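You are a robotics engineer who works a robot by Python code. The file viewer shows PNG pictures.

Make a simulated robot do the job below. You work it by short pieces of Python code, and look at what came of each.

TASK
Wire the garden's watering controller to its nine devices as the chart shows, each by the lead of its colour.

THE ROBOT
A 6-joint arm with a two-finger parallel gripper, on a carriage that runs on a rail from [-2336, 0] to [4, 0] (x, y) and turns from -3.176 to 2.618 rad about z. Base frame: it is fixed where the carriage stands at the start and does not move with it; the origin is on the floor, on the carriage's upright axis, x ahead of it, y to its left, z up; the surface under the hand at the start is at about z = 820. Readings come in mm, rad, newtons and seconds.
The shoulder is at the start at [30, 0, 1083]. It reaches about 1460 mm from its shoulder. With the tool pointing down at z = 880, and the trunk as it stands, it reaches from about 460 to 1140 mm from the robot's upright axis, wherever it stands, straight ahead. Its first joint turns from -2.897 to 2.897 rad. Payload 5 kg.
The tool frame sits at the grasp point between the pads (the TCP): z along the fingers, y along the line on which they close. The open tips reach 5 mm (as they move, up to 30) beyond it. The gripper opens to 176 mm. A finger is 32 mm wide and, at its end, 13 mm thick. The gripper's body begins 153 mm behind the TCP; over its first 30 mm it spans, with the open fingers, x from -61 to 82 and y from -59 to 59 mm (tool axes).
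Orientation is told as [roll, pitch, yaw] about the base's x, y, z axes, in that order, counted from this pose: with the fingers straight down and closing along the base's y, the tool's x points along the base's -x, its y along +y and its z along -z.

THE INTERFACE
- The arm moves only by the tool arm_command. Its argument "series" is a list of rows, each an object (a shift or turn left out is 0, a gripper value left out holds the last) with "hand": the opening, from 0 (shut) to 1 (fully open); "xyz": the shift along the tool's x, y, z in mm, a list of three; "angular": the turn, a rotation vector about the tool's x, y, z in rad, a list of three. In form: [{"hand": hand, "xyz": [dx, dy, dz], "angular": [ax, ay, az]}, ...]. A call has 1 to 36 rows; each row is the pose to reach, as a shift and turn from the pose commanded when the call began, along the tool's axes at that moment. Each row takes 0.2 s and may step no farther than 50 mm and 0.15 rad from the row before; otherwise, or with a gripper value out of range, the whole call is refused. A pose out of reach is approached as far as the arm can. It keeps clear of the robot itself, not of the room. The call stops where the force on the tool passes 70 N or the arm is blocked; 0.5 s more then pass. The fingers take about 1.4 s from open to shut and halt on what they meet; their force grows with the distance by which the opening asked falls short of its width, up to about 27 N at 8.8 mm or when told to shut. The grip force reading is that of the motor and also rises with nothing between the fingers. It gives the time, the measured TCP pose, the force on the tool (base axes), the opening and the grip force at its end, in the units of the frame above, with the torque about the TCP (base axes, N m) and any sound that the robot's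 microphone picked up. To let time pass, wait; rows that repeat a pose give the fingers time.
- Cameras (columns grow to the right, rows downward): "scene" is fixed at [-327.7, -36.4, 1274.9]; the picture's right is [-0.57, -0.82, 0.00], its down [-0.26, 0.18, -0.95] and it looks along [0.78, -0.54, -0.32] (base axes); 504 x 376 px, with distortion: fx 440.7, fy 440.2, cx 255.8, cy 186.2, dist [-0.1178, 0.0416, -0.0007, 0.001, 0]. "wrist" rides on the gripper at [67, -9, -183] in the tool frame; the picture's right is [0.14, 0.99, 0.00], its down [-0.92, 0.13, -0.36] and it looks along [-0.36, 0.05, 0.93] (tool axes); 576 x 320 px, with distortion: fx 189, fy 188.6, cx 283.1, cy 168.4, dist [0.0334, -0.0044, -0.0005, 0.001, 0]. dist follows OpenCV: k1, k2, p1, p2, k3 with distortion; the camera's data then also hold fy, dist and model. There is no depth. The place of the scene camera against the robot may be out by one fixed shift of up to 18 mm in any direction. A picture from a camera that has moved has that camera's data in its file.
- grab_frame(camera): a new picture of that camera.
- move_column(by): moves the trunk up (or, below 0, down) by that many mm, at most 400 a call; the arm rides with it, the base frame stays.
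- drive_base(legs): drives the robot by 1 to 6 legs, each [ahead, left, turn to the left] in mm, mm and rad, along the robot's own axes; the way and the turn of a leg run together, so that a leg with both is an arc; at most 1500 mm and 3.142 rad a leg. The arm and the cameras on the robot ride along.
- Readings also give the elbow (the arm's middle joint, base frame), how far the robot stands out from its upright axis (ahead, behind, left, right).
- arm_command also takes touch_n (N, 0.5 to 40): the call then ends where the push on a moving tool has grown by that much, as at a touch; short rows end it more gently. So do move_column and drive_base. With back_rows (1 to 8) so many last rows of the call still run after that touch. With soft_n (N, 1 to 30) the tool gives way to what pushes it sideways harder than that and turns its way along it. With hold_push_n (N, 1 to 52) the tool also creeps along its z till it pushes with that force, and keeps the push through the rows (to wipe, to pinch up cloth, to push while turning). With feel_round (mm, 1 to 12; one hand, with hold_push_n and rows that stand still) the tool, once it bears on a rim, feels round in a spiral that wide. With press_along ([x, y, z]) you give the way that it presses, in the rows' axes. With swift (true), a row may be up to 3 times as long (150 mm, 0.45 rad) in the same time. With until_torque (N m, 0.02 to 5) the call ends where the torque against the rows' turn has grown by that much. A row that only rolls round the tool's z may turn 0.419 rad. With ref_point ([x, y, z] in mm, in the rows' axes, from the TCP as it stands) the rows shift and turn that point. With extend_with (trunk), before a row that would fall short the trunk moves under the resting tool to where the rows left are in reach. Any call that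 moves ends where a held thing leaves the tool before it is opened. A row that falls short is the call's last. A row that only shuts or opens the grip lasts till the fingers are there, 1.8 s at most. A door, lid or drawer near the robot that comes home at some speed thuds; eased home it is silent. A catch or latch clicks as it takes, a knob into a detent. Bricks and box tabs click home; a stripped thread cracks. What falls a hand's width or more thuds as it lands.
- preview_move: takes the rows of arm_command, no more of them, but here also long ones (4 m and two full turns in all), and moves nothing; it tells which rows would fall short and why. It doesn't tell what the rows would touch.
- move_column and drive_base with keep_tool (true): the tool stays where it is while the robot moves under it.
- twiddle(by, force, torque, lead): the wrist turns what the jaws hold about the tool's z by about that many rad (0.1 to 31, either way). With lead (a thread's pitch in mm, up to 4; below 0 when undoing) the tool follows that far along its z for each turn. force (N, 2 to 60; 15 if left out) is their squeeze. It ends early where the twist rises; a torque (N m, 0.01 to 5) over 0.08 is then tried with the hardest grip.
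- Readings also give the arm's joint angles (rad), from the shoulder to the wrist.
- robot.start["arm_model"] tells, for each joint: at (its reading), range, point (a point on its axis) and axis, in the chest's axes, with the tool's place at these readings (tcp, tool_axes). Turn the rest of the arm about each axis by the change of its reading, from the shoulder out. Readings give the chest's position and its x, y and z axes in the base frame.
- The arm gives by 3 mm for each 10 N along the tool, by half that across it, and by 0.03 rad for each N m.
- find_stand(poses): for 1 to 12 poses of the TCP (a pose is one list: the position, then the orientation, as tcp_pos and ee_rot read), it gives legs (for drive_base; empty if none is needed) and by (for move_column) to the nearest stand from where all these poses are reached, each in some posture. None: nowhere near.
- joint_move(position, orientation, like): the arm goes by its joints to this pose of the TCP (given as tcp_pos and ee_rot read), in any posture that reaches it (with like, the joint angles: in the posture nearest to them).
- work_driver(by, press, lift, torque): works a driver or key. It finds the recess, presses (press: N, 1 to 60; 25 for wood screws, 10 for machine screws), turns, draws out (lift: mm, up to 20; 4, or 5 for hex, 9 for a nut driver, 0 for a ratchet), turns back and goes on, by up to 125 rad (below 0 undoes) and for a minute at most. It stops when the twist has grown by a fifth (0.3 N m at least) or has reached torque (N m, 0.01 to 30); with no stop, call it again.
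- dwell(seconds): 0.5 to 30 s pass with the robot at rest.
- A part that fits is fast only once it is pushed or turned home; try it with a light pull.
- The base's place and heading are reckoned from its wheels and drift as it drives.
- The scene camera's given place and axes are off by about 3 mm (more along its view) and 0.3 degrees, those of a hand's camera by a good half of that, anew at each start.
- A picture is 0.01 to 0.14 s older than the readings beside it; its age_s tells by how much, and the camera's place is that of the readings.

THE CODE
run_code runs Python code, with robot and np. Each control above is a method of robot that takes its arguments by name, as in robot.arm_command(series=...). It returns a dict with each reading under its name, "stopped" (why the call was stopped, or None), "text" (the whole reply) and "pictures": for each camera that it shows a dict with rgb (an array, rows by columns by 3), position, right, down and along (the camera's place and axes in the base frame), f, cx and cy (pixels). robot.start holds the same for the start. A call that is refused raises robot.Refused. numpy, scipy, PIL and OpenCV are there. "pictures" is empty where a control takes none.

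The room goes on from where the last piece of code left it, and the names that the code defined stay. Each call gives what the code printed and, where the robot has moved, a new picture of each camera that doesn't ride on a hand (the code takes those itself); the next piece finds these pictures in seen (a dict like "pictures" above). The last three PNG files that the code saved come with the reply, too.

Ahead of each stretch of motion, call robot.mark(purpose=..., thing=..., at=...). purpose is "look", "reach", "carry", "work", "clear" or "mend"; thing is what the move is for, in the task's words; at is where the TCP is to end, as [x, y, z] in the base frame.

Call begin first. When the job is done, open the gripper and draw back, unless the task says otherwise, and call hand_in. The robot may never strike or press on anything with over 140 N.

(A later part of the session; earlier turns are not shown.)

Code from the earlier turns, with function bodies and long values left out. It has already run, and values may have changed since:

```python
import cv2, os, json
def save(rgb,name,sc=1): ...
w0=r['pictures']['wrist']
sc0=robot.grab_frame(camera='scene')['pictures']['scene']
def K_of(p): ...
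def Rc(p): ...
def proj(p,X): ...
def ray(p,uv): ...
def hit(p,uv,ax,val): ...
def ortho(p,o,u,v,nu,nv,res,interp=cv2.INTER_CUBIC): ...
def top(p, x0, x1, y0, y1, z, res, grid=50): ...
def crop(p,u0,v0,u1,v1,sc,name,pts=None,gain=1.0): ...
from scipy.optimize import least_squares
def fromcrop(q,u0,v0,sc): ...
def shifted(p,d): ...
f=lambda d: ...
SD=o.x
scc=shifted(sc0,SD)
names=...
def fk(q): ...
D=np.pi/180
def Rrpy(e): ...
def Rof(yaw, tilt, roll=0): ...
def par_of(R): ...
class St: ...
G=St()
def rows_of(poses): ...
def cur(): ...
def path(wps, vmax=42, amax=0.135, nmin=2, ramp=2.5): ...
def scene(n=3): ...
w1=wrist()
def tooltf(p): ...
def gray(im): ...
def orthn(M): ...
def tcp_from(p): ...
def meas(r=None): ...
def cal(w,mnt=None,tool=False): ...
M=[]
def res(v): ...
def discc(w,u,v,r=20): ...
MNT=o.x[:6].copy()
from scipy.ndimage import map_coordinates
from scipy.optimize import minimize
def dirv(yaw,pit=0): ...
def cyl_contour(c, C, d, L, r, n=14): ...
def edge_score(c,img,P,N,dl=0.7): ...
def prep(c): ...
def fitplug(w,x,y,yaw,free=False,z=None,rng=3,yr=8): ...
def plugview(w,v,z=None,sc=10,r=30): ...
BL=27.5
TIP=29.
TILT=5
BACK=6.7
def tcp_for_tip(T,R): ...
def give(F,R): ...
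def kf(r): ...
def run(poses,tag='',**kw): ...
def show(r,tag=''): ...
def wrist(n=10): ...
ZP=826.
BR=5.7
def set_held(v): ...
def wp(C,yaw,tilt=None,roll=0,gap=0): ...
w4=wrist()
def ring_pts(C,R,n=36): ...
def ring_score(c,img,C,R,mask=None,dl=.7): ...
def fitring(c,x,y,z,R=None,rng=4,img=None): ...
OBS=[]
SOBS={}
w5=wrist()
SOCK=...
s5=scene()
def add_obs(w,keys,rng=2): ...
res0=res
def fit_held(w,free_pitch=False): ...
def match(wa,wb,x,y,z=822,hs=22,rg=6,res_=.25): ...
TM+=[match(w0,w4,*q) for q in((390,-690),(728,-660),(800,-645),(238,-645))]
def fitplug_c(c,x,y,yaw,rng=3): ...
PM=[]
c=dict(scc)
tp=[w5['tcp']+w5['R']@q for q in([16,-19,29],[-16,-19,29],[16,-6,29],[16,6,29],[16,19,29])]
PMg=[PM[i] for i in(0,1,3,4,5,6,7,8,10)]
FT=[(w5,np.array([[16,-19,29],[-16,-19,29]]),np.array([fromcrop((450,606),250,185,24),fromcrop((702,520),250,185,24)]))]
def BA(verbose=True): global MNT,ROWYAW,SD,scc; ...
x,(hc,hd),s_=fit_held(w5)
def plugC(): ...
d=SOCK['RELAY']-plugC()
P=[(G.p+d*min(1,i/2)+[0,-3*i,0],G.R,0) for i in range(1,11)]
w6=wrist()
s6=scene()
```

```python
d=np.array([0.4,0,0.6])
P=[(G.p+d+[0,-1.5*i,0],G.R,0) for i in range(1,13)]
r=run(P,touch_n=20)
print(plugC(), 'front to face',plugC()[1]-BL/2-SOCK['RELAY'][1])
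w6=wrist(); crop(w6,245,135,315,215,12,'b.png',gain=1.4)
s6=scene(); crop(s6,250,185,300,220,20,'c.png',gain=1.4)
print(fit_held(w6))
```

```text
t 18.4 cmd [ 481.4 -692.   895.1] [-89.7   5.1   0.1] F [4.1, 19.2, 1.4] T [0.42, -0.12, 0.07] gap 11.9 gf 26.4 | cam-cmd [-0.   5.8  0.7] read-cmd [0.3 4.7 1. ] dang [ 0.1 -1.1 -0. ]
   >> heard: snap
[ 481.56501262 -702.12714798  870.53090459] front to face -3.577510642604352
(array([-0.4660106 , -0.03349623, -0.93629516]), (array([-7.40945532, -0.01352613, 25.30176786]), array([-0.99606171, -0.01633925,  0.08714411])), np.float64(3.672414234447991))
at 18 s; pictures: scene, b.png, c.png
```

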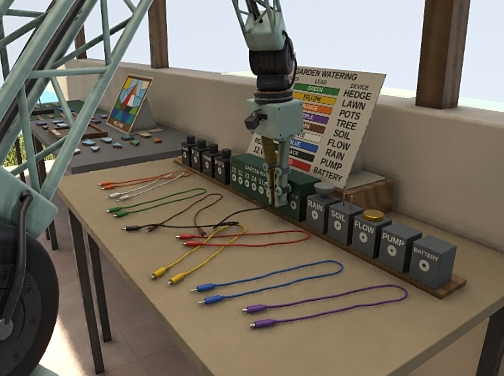

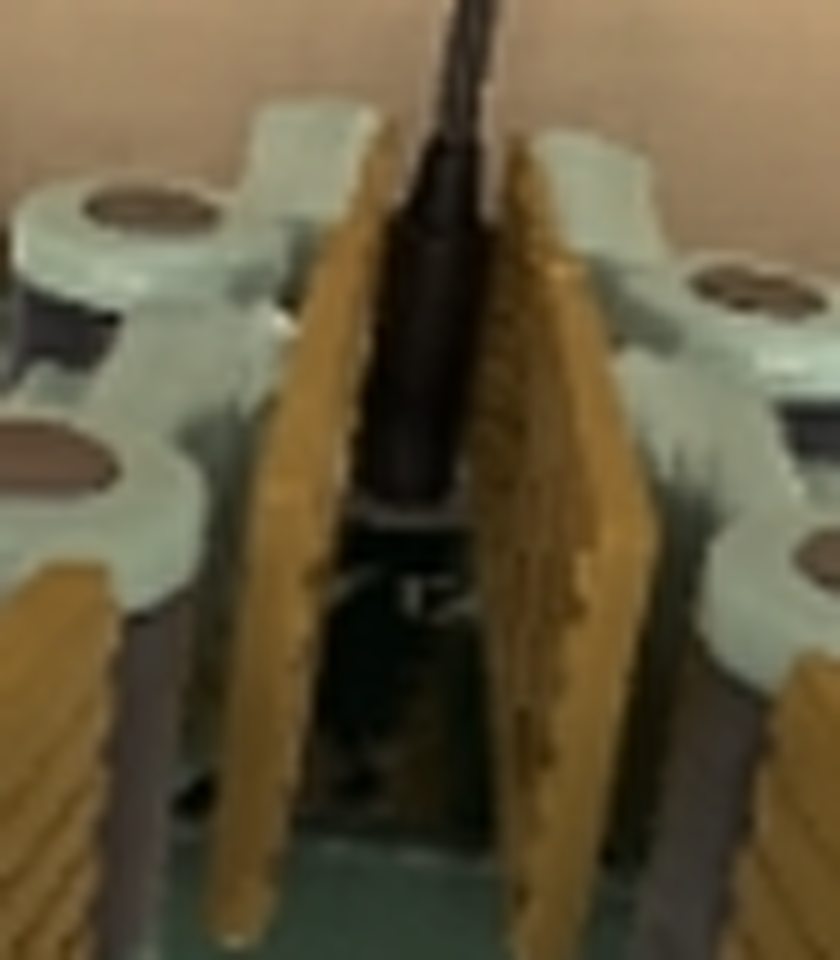

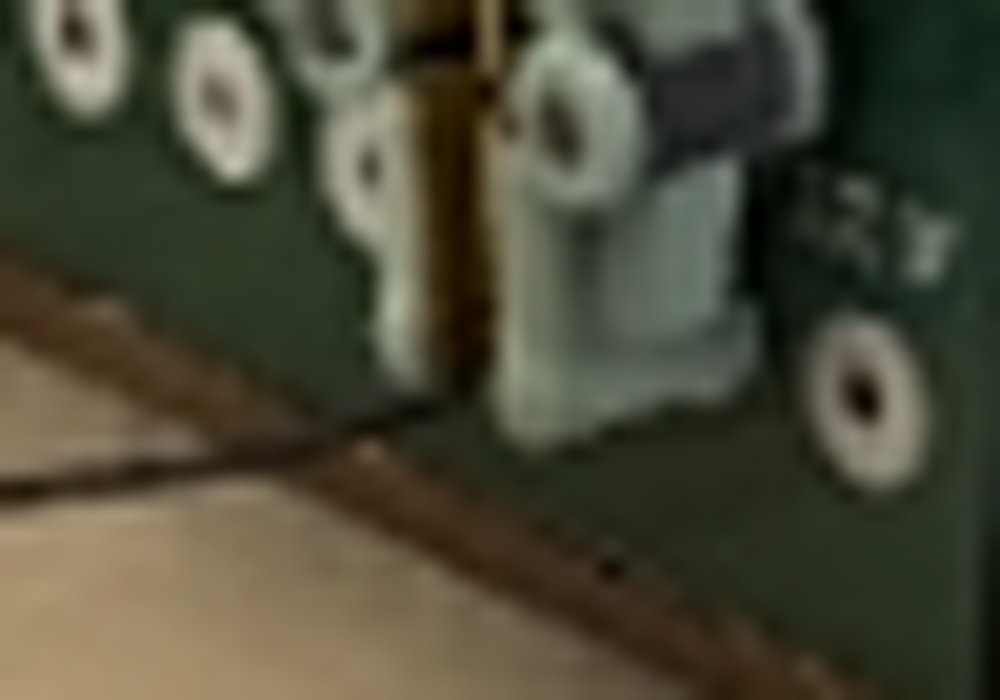

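```python
G.p=G.p+[0,-0.8,0]   # the filter had counted the arm's give as a shift
def give(F,R):
    f=R.T@np.asarray(F,float); return R@(f*[.27,.2,.3])
p=G.p+[0.5,6.8,0.2]
r=run([(G.p+[.2,4,0],G.R,0),(p,G.R,0),(p,G.R,0),(p,G.R,0)])
print(r['text'])
print(plugC(), 'front to face',plugC()[1]-BL/2-SOCK['RELAY'][1])
w6=wrist(); crop(w6,245,135,315,215,12,'b.png',gain=1.6)
```

```text
t 19.3 cmd [ 482.  -686.3  895.2] [-89.7   5.1   0.1] F [1.3, 0.8, 1.1] T [0.03, -0.06, 0.05] gap 11.9 gf 26.9 | cam-cmd [ 0.4 -0.2 -0.5] read-cmd [-0.2 -0.6  0.5] dang [-0.1 -0.2 -0. ]
   >> mean force: [1.99, 1.68, 1.15]
clock: 19.3
tcp_pos: [481.8, -686.9, 895.7]
ee_rot: [0.002, -0.087, -1.568]
force: [1.3, 0.8, 1.1]
mean force: [1.99, 1.68, 1.15]
torque: [0.03, -0.06, 0.05]
finger_gap: 11.9
grasp_force: 26.9
joint angles: [0.969, 0.7, 0.0, 1.719, -0.08, 0.649, 0.661]
elbow: [287.1, -373.0, 1550.5]
joints allow a turn about the tool's z of: [2.269, -3.665]
trunk travel left (down, up): [-50.0, 300.0]
robot x, y, heading: [-3.1, -0.2, -0.002]
stands out: [552.0, 2566.0, 340.0, 733.0]
chest position: [0.5, 0.3, 1082.7]
chest axes: [[1.0, -0.0005, 0.0], [0.0005, 1.0, -0.0001], [0.0, 0.0001, 1.0]]
[ 482.1309833  -696.40814873  870.70047078] front to face 2.1414886141652687
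at 19 s; pictures: scene, b.png
```

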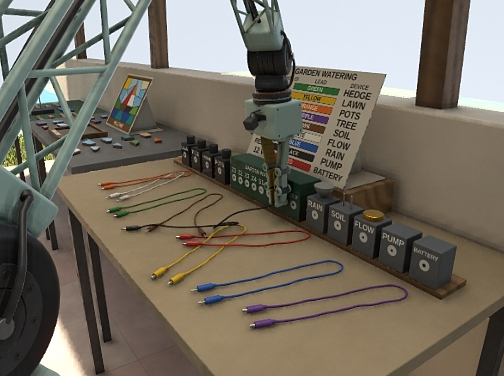

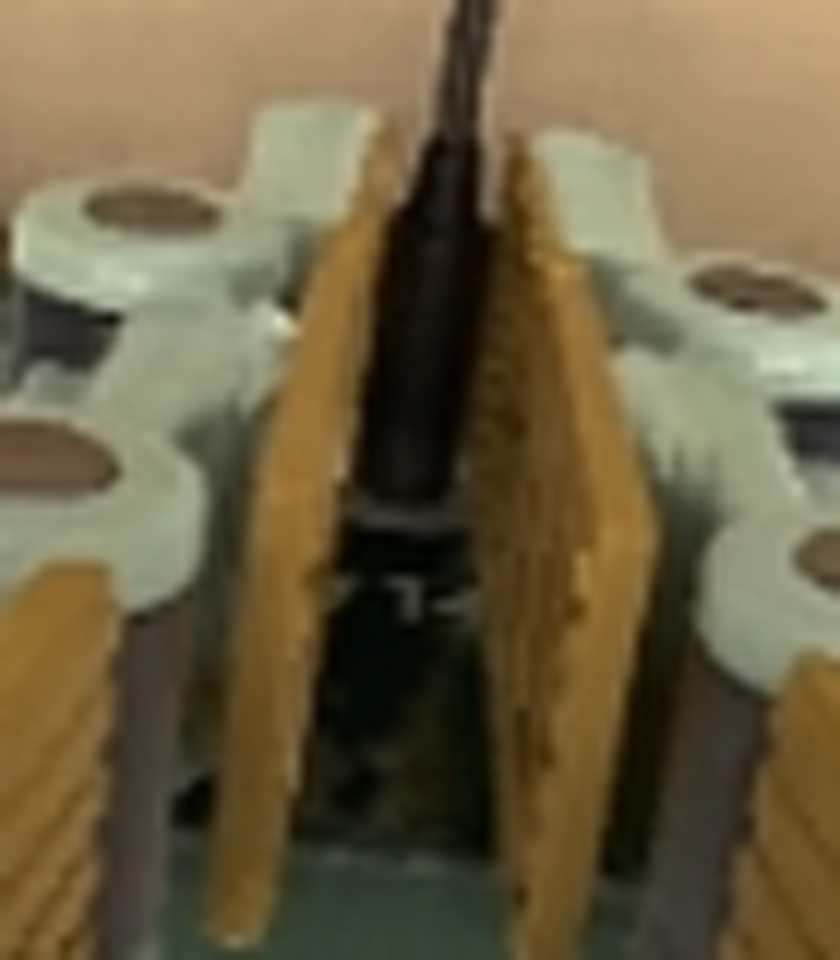

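```python
def give(F,R):
    f=R.T@np.asarray(F,float); return R@(f*[.3,.25,.3])
p=G.p+[0.3,1.6,0.2]
r=run([(p,G.R,0),(p,G.R,0),(p,G.R,0)])
print(plugC(), 'front to face',plugC()[1]-BL/2-SOCK['RELAY'][1])
w7=wrist(); a=crop(w6,255,150,305,205,14,None,gain=1.8); b=crop(w7,255,150,305,205,14,None,gain=1.8); save(np.hstack([a,b]),'a.png')
```

```text
t 20.2 cmd [ 482.2 -684.8  895.4] [-89.7   5.1   0.1] F [0.7, -6.6, 0.2] T [-0.16, 0.0, 0.01] gap 11.9 gf 26.5 | cam-cmd [-0.2 -2.3 -0.1] read-cmd [-0.3 -2.   0.2] dang [-0.2  0.2 -0.1]
   >> mean force: [0.68, -4.53, -0.36]
[ 482.28108295 -694.88033156  870.89073602] front to face 3.6693057851247204
at 20 s; pictures: scene, a.png
```

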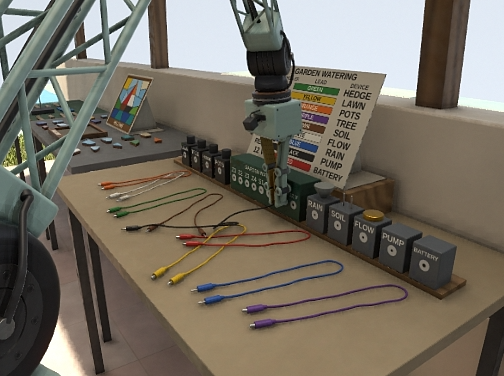

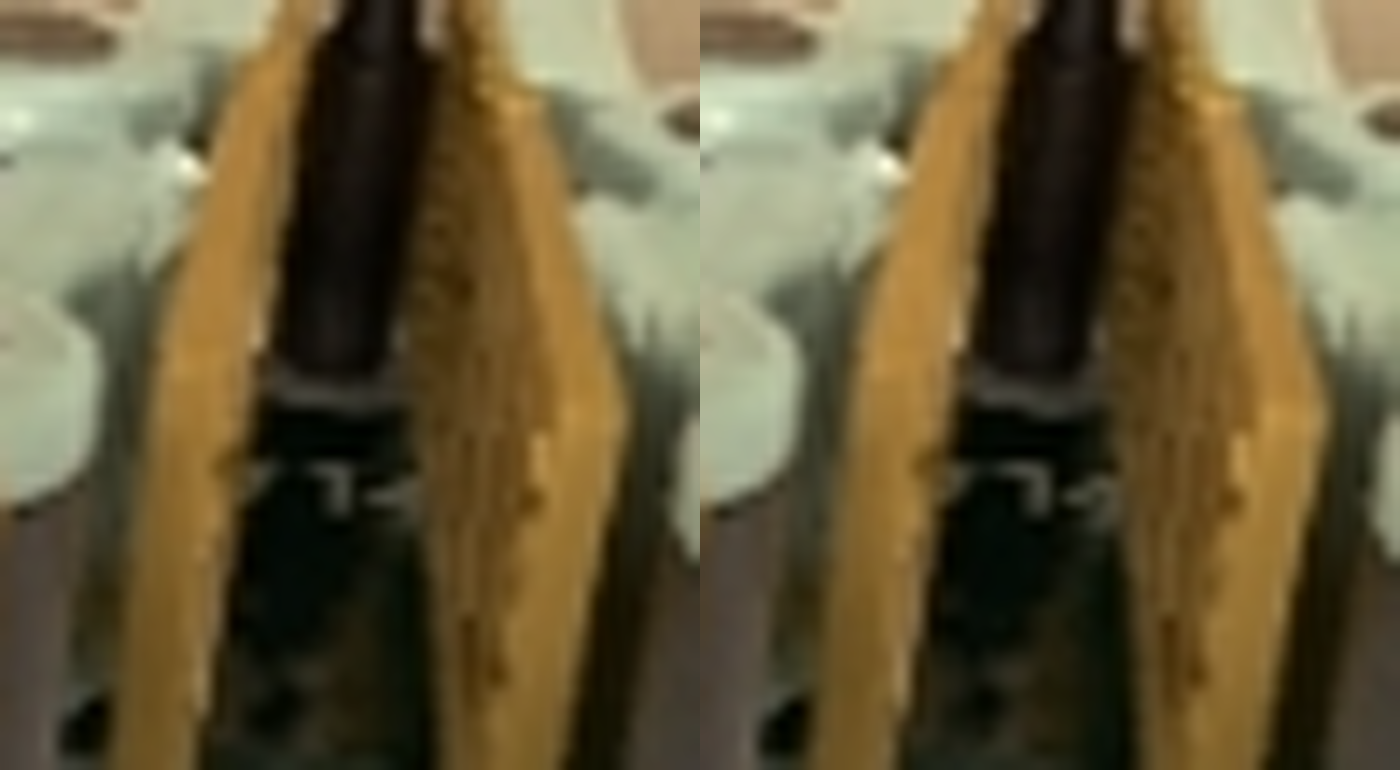

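```python
def scene(n=3):
    ps=[robot.grab_frame(camera='scene')['pictures']['scene'] for i in range(n)]
    p=dict(ps[-1]); p['rgb']=np.mean([q['rgb'].astype(float) for q in ps],0).round().astype(np.uint8)
    return shifted(p,SD)
s=scene(); save(np.clip(top(s,330,930,-730,-280,825,0.45,50)*1.3,0,255),'a.png'); crop(s,90,160,320,290,7,'b.png',gain=1.3)
```

```text
at 20 s; pictures: a.png, b.png
```

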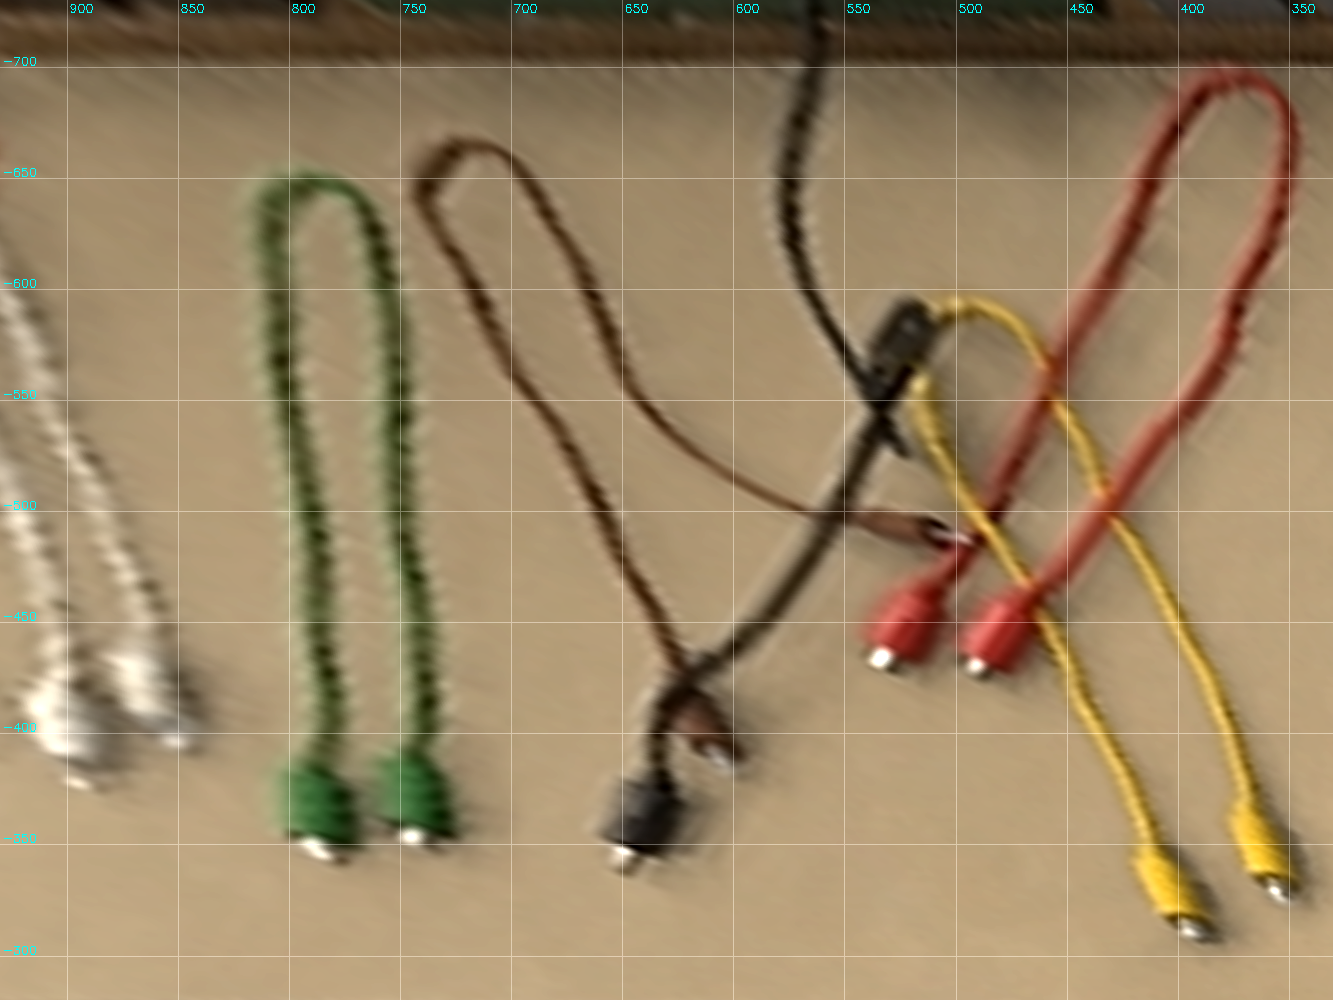

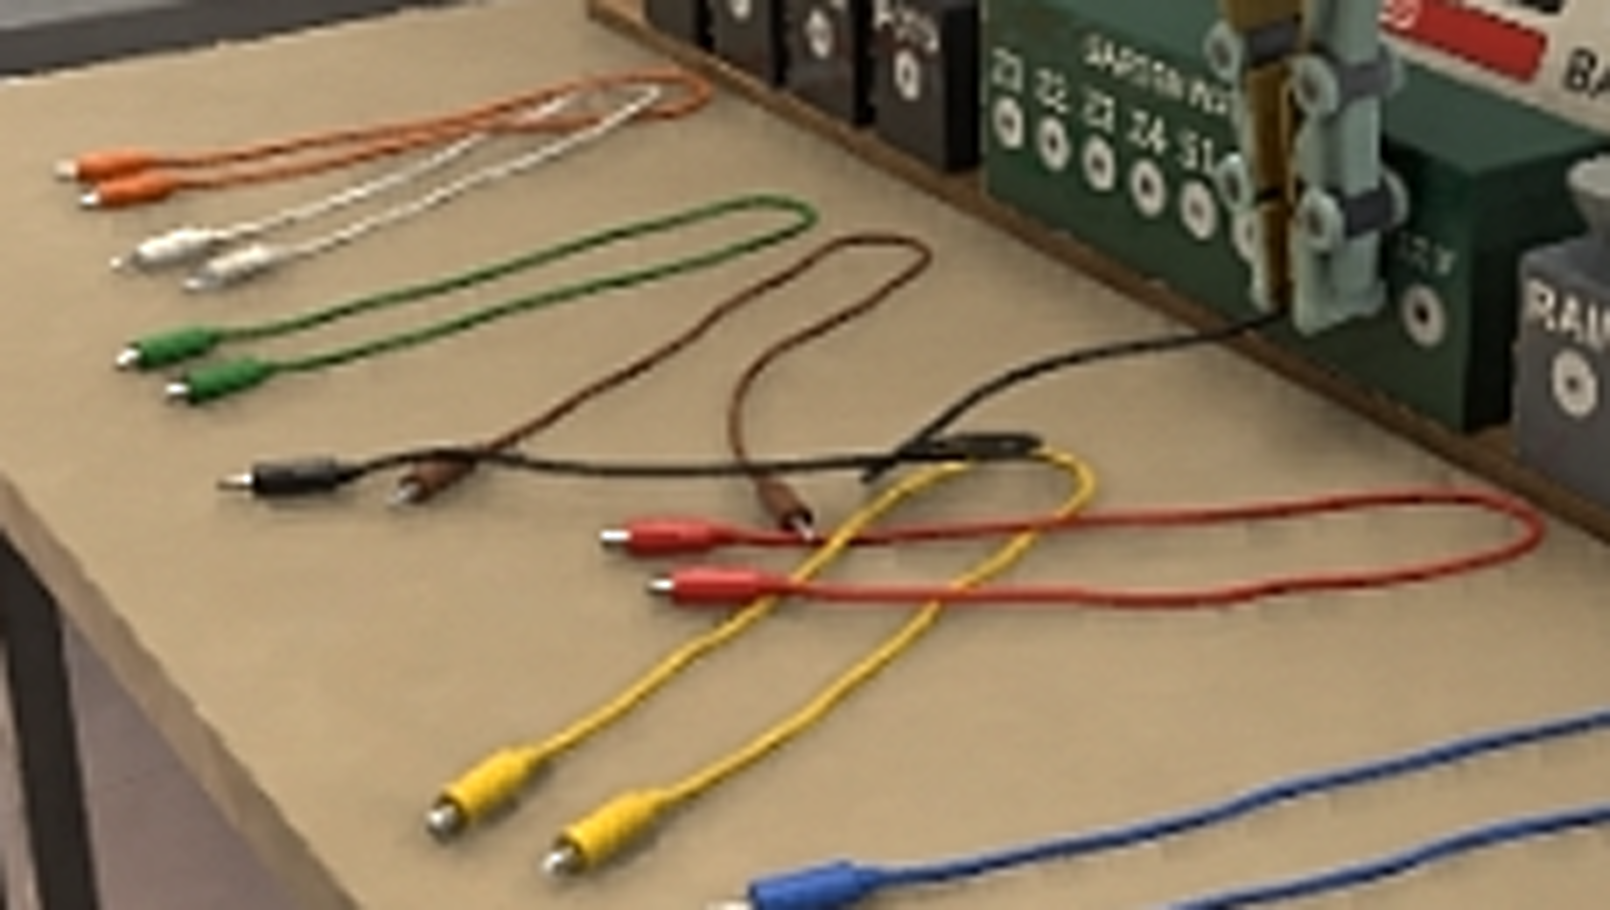

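```python
OPEN=22; ZG=850.9
def grasp_tcp(v,tilt=None,zt=None,back=None):
    tilt=TILT if tilt is None else tilt; back=BACK if back is None else back
    R=Rof(v[2],tilt); zt=(820.6+16*abs(np.sin(tilt*D))) if zt is None else zt
    return np.r_[np.array(v[:2])-back*dirv(v[2])[:2],zt]-R@[0,0,TIP]
def release():
    robot.mark(purpose='clear',thing=G.thing,at=list(G.p+[0,25,45]))
    c=cur(); c[6]=OPEN
    P=[(G.p.copy(),G.R.copy(),OPEN)]
    return P,c
def goto_plug(v,thing,h=45,via=None,tilt=None,leave=True):
    tilt=TILT if tilt is None else tilt
    g=grasp_tcp(v,tilt)+[0,0,h]
    if leave:
        robot.mark(purpose='clear',thing=G.thing,at=list(G.p))
        run([(G.p.copy(),G.R.copy(),OPEN)],'open')
    c=cur(); G.thing=thing
    a=np.r_[c[:3]+[0,16,34],c[3]+3,c[4],c[5]*.9,OPEN]
    mid=np.r_[(a[:2]+g[:2])/2,max(a[2],g[2])+35,(a[3]+v[2])/2,tilt,c[5]*.3,OPEN+4]
    W=([a] if leave else [])+(via or [mid])+[[*g,v[2],tilt,0,OPEN+4]]
    P=path(W,vmax=47,amax=0.146)
    pv=robot.preview_move(series=rows_of(P))['text']
    assert 'every row is in reach' in pv,pv
    robot.mark(purpose='reach',thing=thing,at=list(g))
    run(P,'over')
    G.w=wrist(); return G.w
def look_plug(v,rng=6,yr=16):
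    G.v,s_=fitplug(G.w,*v,rng=rng,yr=yr); print('plug',G.v.round(2),round(s_,2))
    a=plugview(G.w,G.v,sc=8,r=50); b=np.clip(top(cal(G.w),G.v[0]-80,G.v[0]+80,G.v[1]-100,G.v[1]+60,ZP,0.2,20)*1.3,0,255).astype(np.uint8)
    save(np.hstack([a,b[:800,:800]]),'a.png'); save(G.w['rgb'],'b.png',2.5)
G.thing='black lead, first plug'
SEAT={'RELAY':np.array([482.4,-696.3,870.9])}
v=(641,-361,62)
goto_plug(v,'black lead, second plug'); look_plug(v)
```

```text
open t 21.4 cmd [ 482.1 -685.3  895.3] [-89.7   5.2   0.1] F [-0.7, 0.0, -0.3] T [0.03, 0.03, -0.01] gap 21.6 gf 0.0 | cam-cmd [-0.1 -1.8 -0. ] read-cmd [-0.5 -1.  -1. ] dang [-0.1  0.3 -0.2]
   >> mean force: [-0.29, -0.16, -0.45]
over t 26.1 cmd [ 636.8 -369.   896.2] [62.   4.9  0.1] F [0.9, 0.2, -0.9] T [0.0, -0.01, -0.01] gap 26.0 gf 0.0 | cam-cmd [-0.1 -0.1  1.4] read-cmd [1.  1.  0.6] dang [-0.1 -0.3  0.3]
plug [ 638.15 -362.09   62.1 ] 4.19
at 26 s; pictures: scene, a.png, b.png
```

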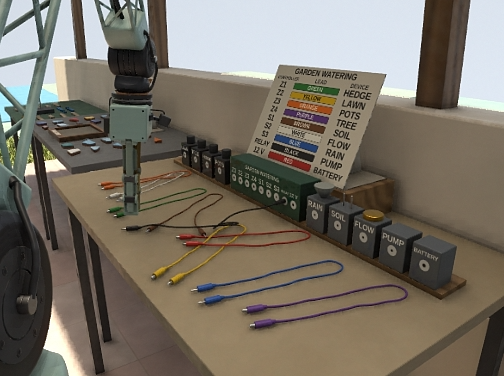

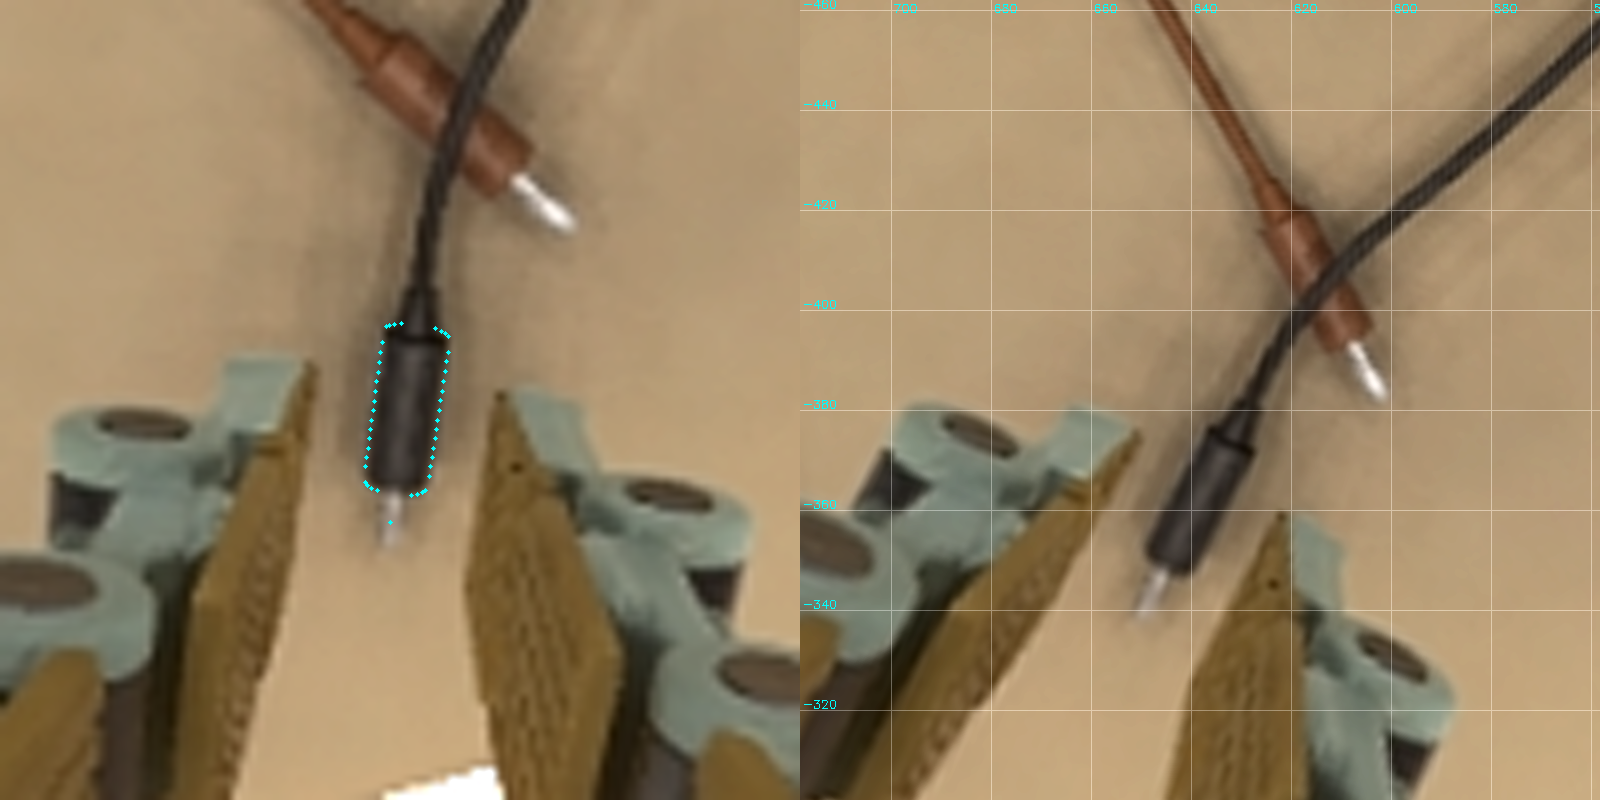

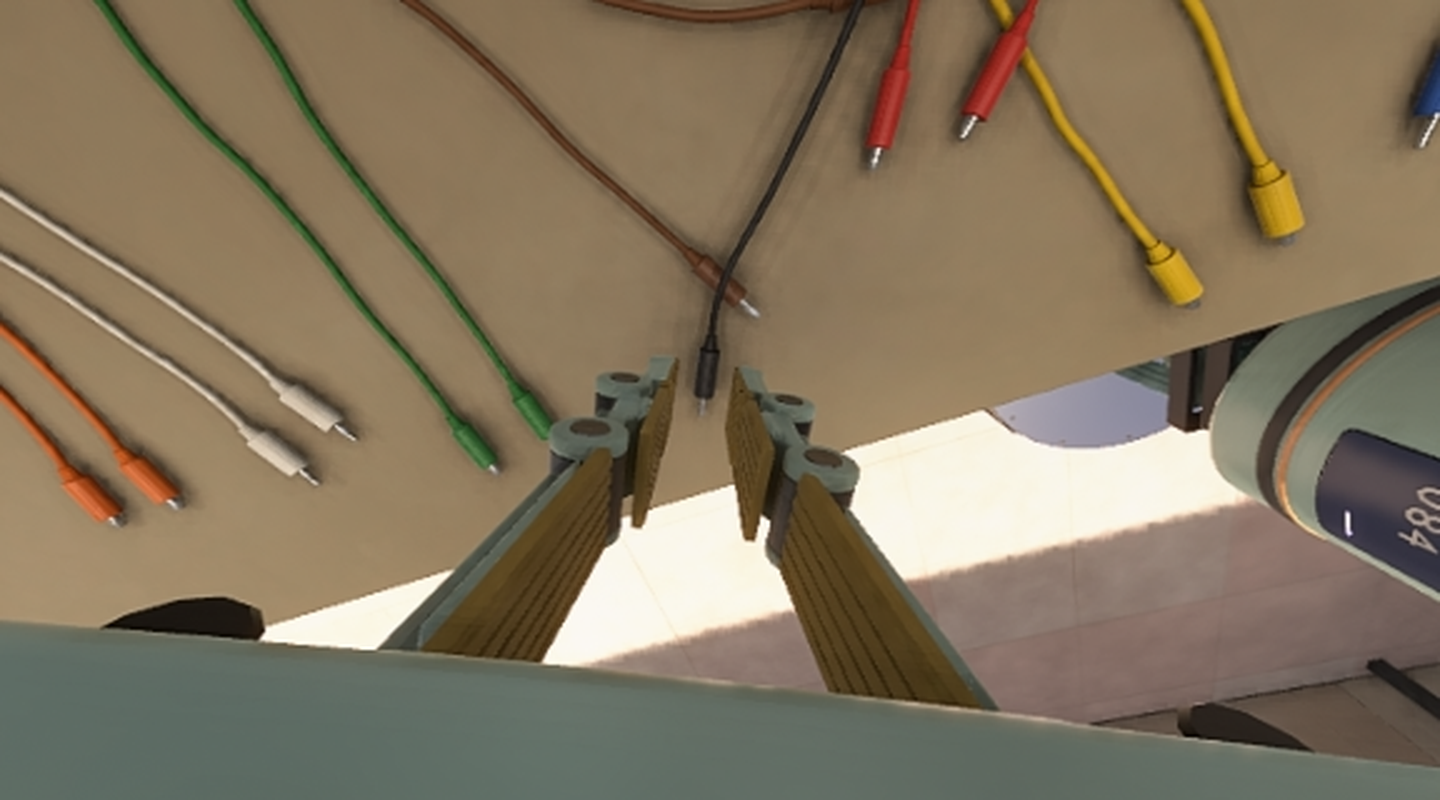

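```python
def grasp(v=None,tilt=None,zt=None,back=None,opn=OPEN):
    v=G.v if v is None else v; tilt=TILT if tilt is None else tilt
    g=grasp_tcp(v,tilt,zt,back)
    robot.mark(purpose='reach',thing=G.thing,at=list(g))
    P=path([[*(g+[0,0,16]),v[2],tilt,0,opn],[*g,v[2],tilt,0,opn]],vmax=16,ramp=2)
    r=run(P,'down')
    if r['force'][2]>3: print('bears on something'); return
    run([(G.p.copy(),G.R.copy(),0)],'shut')
    w=wrist(); u,s_=fitplug(w,*v,rng=1.5,yr=0); print('in hand',u.round(2),round(s_,2)); set_held(u); G.tilt=tilt; G.wg=w
    save(plugview(w,u,sc=8,r=45),'a.png')
grasp()
```

```text
down t 27.4 cmd [ 634.1 -370.3  850.9] [62.1  5.   0. ] F [0.5, 0.3, 0.1] T [0.01, 0.02, -0.01] gap 21.5 gf 0.0 | cam-cmd [ 0.8 -0.2  0.6] read-cmd [ 1.4 -0.  -0.4] dang [-0.  -0.   0.1]
shut t 28.2 cmd [ 634.3 -370.3  851. ] [62.1  5.   0. ] F [0.0, 0.7, 0.0] T [0.02, -0.01, -0.02] gap 11.9 gf 26.1 | cam-cmd [ 0.7 -0.1  0.7] read-cmd [ 1.2  0.1 -0.3] dang [ 0.  -0.   0.1]
   >> mean force: [0.11, 0.12, -0.13]
in hand [ 638.23 -363.06   61.39] 3.49
held centre [-6.   -0.12 25.58] axis [-0.996 -0.012  0.088]
at 28 s; pictures: scene, a.png
```

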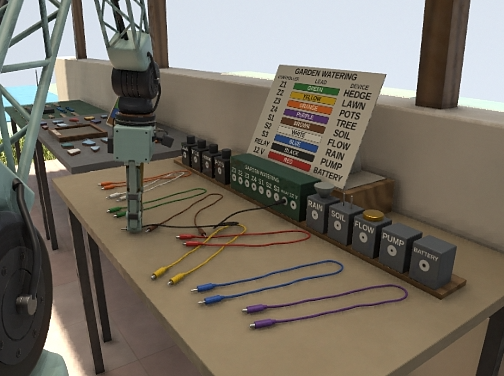

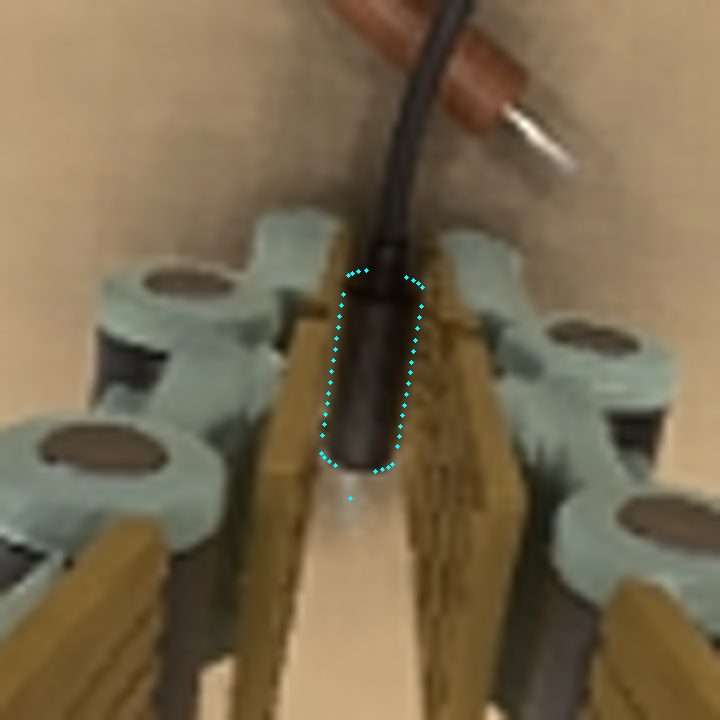

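```python
STAND=36.
def carry(sock,via,roll=0,dz=0.5,dx=0.5):
    S=SOCK[sock]; G.sock=sock; G.roll=roll; c=cur(); C=plugC(); yaw=-90+ROWYAW*0
    end=S+[dx,STAND,dz]
    W=[wp(C+[0,-2,45],c[3]-4,G.tilt,c[5])]+[wp(q[:3],q[3],G.tilt,q[4] if len(q)>4 else 0) for q in via]+[wp(end+[0,34,12],yaw+2,G.tilt,roll),wp(end,yaw,G.tilt,roll)]
    P=path(W,vmax=46,amax=0.145,ramp=3)
    print(len(P)); pv=robot.preview_move(series=rows_of(P))['text']
    assert 'every row is in reach' in pv,pv
    robot.mark(purpose='carry',thing=G.thing+' to '+sock,at=W[-1][:3])
    run(P,'carry'); G.w=wrist(); return G.w
def visible(w,X):
    # ring not behind fingers or the body
    c=cal(w); u=proj(c,X)[0]
    if not(14<u[0]<562 and 10<u[1]<240+u[0]*.09): return False
    t=cal(w,tool=True); d=ray(t,u)[0]
    for z in np.arange(-150,30,6):
        q=t['position']+d*(z-t['position'][2])/d[2]
        ymax=np.interp(z,[-150,-60,-10,30],[60,42,34,24])
        if abs(q[0])<26 and abs(q[1])<ymax+6: return False
    return True
def fit_held(w):
    c=cal(w,tool=True); img=prep(c); ex=np.array([-np.cos(G.tilt*D),0,np.sin(G.tilt*D)])
    def cd(v): 
        d=ex+v[2]*D*np.array([0,1,0]); return G.hc+ex*v[0]+[0,v[1],0],d/np.linalg.norm(d)
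    f=lambda v:-np.sqrt(edge_score(c,img,*cyl_contour(c,*cd(v),BL,BR))).mean()
    g=min([(a,b,0) for a in np.arange(-3,3.1,1) for b in(-.7,0,.7)],key=f)
    o=minimize(f,g,method='Nelder-Mead',options=dict(initial_simplex=np.vstack([g,np.array(g)+np.diag([.5,.3,1])]),xatol=.02))
    return o.x,cd(o.x),-o.fun
def ring_partial(w,k):
    c=cal(w); img=prep(c); X=SOCK[k]
    def f(v):
        C=np.array([v[0],X[1],v[1]]); P,N=ring_pts(C,11.1); a=proj(c,P)
        t=np.roll(a,-1,0)-np.roll(a,1,0); n=np.stack([t[:,1],-t[:,0]],1); n/=np.linalg.norm(n,axis=1,keepdims=True)
        n*=np.sign(((a-a.mean(0))*n).sum(1))[:,None]
        s=lambda q:map_coordinates(img[0],[q[:,1],q[:,0]],order=3,prefilter=False,mode='nearest')
        e=np.sqrt(np.clip(s(a-n*.7)-s(a+n*.7),0,None)+1)
        tl=(P-w['tcp'])@w['R']; m_=(tl[:,1]>-4.5)&(tl[:,1]<13)&~((np.abs(tl[:,1])<3)&(tl[:,2]>G.hc[2]))
        return -e[m_0].mean() if v is not None else m_
    P,_=ring_pts(X,11.1); tl=(P-w['tcp'])@w['R']; m_0=(tl[:,1]>-4.5)&(tl[:,1]<13)
    g=min([(X[0]+i,X[2]+j) for i in np.arange(-3,3.1,1) for j in np.arange(-6,6.1,1.5)],key=f)
    o=minimize(f,g,method='Nelder-Mead',options=dict(initial_simplex=np.vstack([g,np.array(g)+np.diag([.5,1])]),xatol=.01))
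    return np.array([o.x[0],X[1],o.x[1]]),-o.fun
def look_sock(add=True):
    w=G.w; k=G.sock; c=cal(w)
    x,(hc,hd),s_=fit_held(w); print('held shift',x.round(2),round(s_,2)); G.hc=hc; G.hd=hd
    if add: add_obs(w,[q for q in names if visible(w,SOCK[q]) and q not in SEAT and q!=k])
    X,s_=ring_partial(w,k); G.ring=X; print('ring - model',(X-SOCK[k]).round(2),round(s_,2))
    tip=G.p+G.R@(hc+hd*(BL/2+11)); print('ring - pin',(X-tip).round(2),' model - pin',(SOCK[k]-tip).round(2))
    pts=np.vstack([proj(c,ring_pts(X,11.1,12)[0]),proj(c,[X,tip])])
    a=crop(w,250,138,305,208,12,None,gain=1.5); b=crop(w,250,138,305,208,12,None,pts=pts,gain=1.5)
    save(np.hstack([a,b]),'a.png'); save(w['rgb'],'b.png',2.5)
carry('PUMP',[(450,-470,975,-10),(230,-575,935,-70)]); look_sock()
```

```text
23
carry t 33.2 cmd [ 141.  -666.4  895.3] [-90.   5.  -0.] F [-0.7, -0.9, -0.8] T [0.03, -0.04, -0.01] gap 11.4 gf 26.8 | cam-cmd [-0.   1.3  0.7] read-cmd [ 1.9  1.  -0.4] dang [ 0.  -0.1 -0.1]
held shift [ 0.18  0.21 -0.1 ] 3.7
S3 [ 1.64  1.23 11.01] 5.2 True | 12V [ 1.58  1.22 10.89] 5.6 True | RAIN [ 2.01  1.13 10.98] 5.3 True | 
ring - model [2.18 0.   1.45] 4.5
ring - pin [  1.29 -11.37   0.93]  model - pin [ -0.88 -11.37  -0.52]
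at 33 s; pictures: scene, a.png, b.png
```

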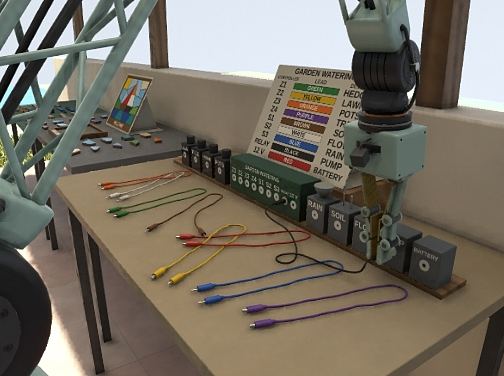

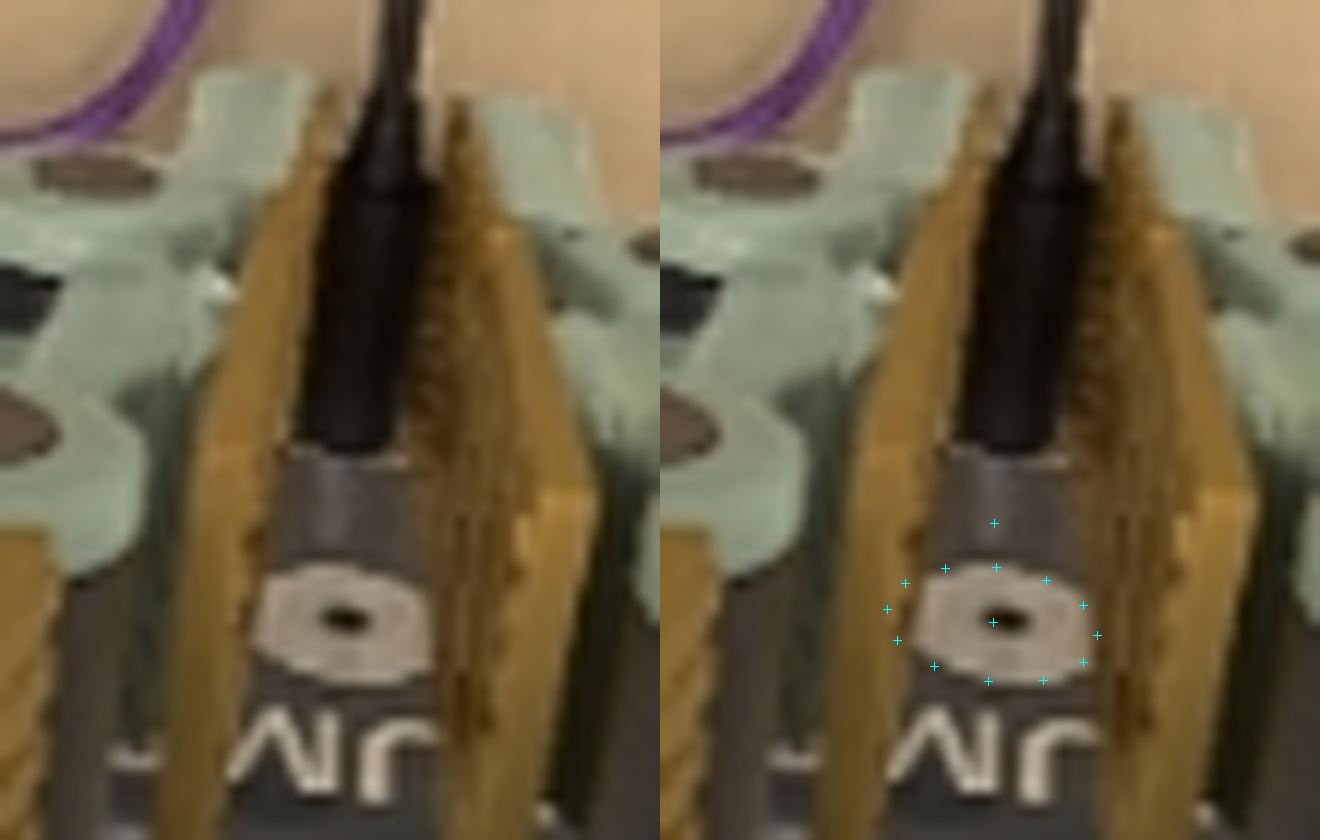

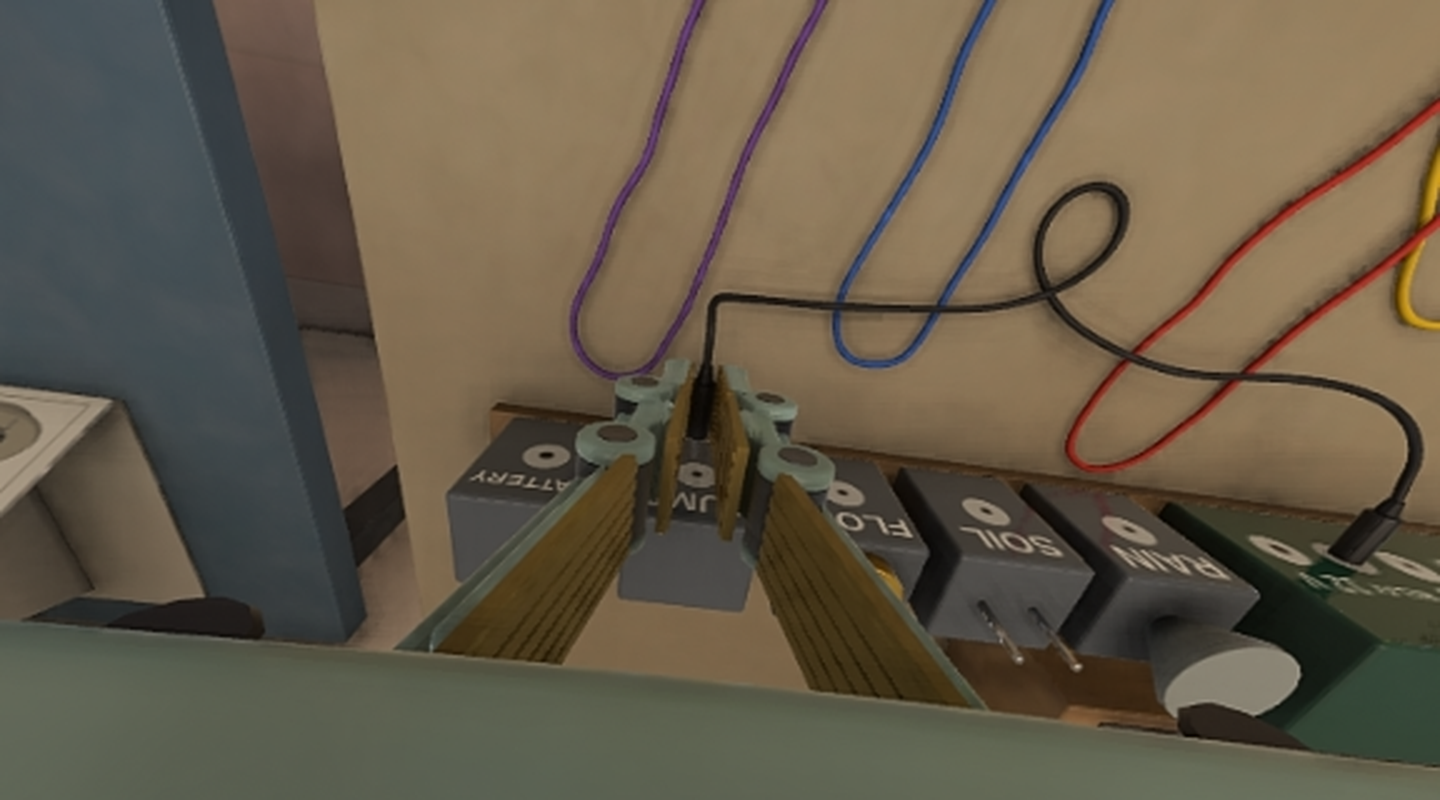

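```python
def hole(w,k):
    c=cal(w); u=proj(c,SOCK[k])[0]; sc=8; u0,v0=int(u[0])-9,int(u[1])-7
    g=crop(w,u0,v0,u0+19,v0+15,sc,None).astype(np.float32).mean(2)
    dog=cv2.GaussianBlur(g,(0,0),sigmaX=2.6*sc,sigmaY=1.5*sc)-cv2.GaussianBlur(g,(0,0),sigmaX=1.2*sc,sigmaY=.7*sc)
    yy,xx=np.mgrid[:g.shape[0],:g.shape[1]]; cu,cv_=(u[0]-u0+.5)*sc,(u[1]-v0+.5)*sc
    dog[((xx-cu)/(4.5*sc))**2+((yy-cv_)/(3*sc))**2>1]=-99
    j,i=np.unravel_index(dog.argmax(),dog.shape); return fromcrop((i,j),u0,v0,sc),dog.max()
add_obs(G.w,['BATTERY','SOIL'],3)
u,s_=hole(G.w,'PUMP'); print(u,s_,fromcrop((345,620),250,138,12),hole(w5,'RELAY'),fromcrop((367,700),245,135,12))
OBS.append((G.w,'PUMP',u))
import inspect
def BA(verbose=True):
    global MNT,scc,SD,ROWYAW
    views=[w0,w1]
    for w,_,_ in OBS:
        if not any(w is u for u in views): views.append(w)
    nv=len(views); ix=lambda w:[i for i,u in enumerate(views) if u is w][0]
    vi=np.array([ix(w) for w,_,_ in OBS]); ki=np.array([names.index(k) for _,k,_ in OBS]); U=np.array([u for _,_,u in OBS]); SU=np.array([SOBS[k] for k in names])
    def unpack(v):
        xs=v[11:29]; y0,sl,z0=v[29:32]
        return np.c_[xs,y0+sl*(xs-500)/1000,z0+0*xs],v[32:38],v[38:].reshape(nv,6)
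    def f(v):
        S,sd,dv=unpack(v); r0=res0(v[:11]); o=list(r0[:24]*.6)+list(r0[36:])
        cs=[shifted(cal(w,v[:6]),d) for w,d in zip(views,dv)]
        for i in set(vi): o+=list(((proj(cs[i],S[ki[vi==i]])-U[vi==i])/0.2).ravel())
        c=shifted(sc0,sd)
        o+=list(((proj(c,S)-SU)/0.2).ravel())
        for a,b in M: o+=list((proj(cs[0],hit(cs[1],a,2,823.5))[0]-b)/0.4)
        for wa,wb,a,b in TM: o+=list((proj(cs[ix(wb)],hit(cs[ix(wa)],a,2,822))[0]-b)/0.35)
        for w,a,b in PMg: o+=list((proj(c,hit(cs[ix(w)],a,2,ZP))[0]-b)/0.6)
        for w,X,u in FT: o+=list(((proj(c,w['tcp']+dv[ix(w),:3]+X@w['R'].T)-u)/0.4).ravel())
        for k,X in SEAT.items():
            if X is not None: o+=list((S[names.index(k)]+[0,14.5,0]-X)/[.8,.9,.7])
        xs=v[15:24]; o+=list(np.diff(xs,2)/0.05)
        return np.r_[o,sd[:3]/12,sd[3:]/0.005,(dv[:,:3]/0.7).ravel(),(dv[:,3:]/0.0015).ravel()]
    v0=np.r_[MNT,822.4,15.2,3.9,27.7,15.7,[SOCK[k][0] for k in names],SOCK['RELAY'][1],0,SOCK['RELAY'][2],SD,np.zeros(nv*6)]
    o=least_squares(f,v0,loss='soft_l1',f_scale=2,x_scale='jac',max_nfev=25); S,sd,dv=unpack(o.x)
    sg=np.sqrt(np.diag(np.linalg.inv(o.jac.T@o.jac)))
    print('mount',o.x[:11].round(4)); print('row',o.x[29:32].round(2),'+-',sg[29:32].round(2),'scene',sd.round(4),'rms',np.sqrt((o.fun**2).mean()).round(2))
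    print(dict(zip(names,o.x[11:29].round(1).tolist()))); print(dv[-2:].round(4))
    MNT=o.x[:6].copy(); SOCK.update(dict(zip(names,S))); SD=sd.copy(); scc=shifted(sc0,SD); ROWYAW=np.arctan(o.x[30]/1000)/D
    return dv
dv=BA()
def aim():
    w=G.w; k=G.sock; c=cal(w)
    x,(hc,hd),s_=fit_held(w); print('held shift',x.round(2),round(s_,2)); G.hc=hc; G.hd=hd
    u,s_=hole(w,k); X=hit(c,u,1,SOCK[k][1])[0]; G.hu=u
    tip=G.p+G.R@(hc+hd*(BL/2+11)); print('hole - pin',(X-tip).round(2),round(s_,1),' model - pin',(SOCK[k]-tip).round(2))
    G.d=np.array([.8*(X-tip)[0]+.2*(SOCK[k]-tip)[0],0,.25*(X-tip)[2]+.75*(SOCK[k]-tip)[2]]); print('shift',G.d.round(2))
    pts=proj(c,[X,tip,G.p+G.R@(hc-hd*BL/2)])
    a=crop(w,250,138,305,208,12,None,gain=1.5); b=crop(w,250,138,305,208,12,None,pts=pts,gain=1.5)
    save(np.hstack([a,b]),'a.png'); save(w['rgb'],'b.png',2.5)
aim()
s=scene(); C=plugC(); u=proj(s,C)[0].astype(int); crop(s,u[0]-30,u[1]-25,u[0]+30,u[1]+20,18,'b.png',pts=proj(s,[C+[0,21,0],C+[0,-26,0],SOCK['PUMP']]),gain=1.4)
```

```text
BATTERY [ 4.7   1.24 11.06] 5.0 True | SOIL [ 2.42  1.11 10.96] 5.4 True | 
[278.3125 189.1875] 30.565575 [278.29166667 189.20833333] (array([275.1875, 192.9375]), np.float32(30.589901)) [275.125 192.875]
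mount [  1.736    1.6627  -0.8949  -0.0028   0.0013  -0.0015 825.      16.7896   3.5459  27.5081  15.7827]
row [-711.54   -2.89  870.43] +- [0.53 1.37 0.47] scene [-3.2484 -6.8031 -6.0581  0.0001  0.0041 -0.0082] rms 0.65
{'LAWN': 1045.4, 'TREE': 964.9, 'HEDGE': 885.2, 'POTS': 805.0, 'Z1': 720.3, 'Z2': 686.1, 'Z3': 652.0, 'Z4': 617.9, 'S1': 583.8, 'S2': 549.7, 'S3': 515.6, 'RELAY': 481.5, '12V': 447.3, 'RAIN': 368.0, 'SOIL': 292.8, 'FLOW': 217.6, 'PUMP': 142.7, 'BATTERY': 67.5}
[[ 0.7389  0.4025  0.3309  0.0008  0.0002  0.0013]
 [-0.724   0.5517  0.4373  0.0002  0.0012 -0.0002]]
held shift [-0.31 -0.03 -0.02] 3.7
hole - pin [  2.59 -11.26   0.33] 30.4  model - pin [  1.62 -11.26   0.07]
shift [2.4  0.   0.14]
at 33 s; pictures: a.png, b.png
```

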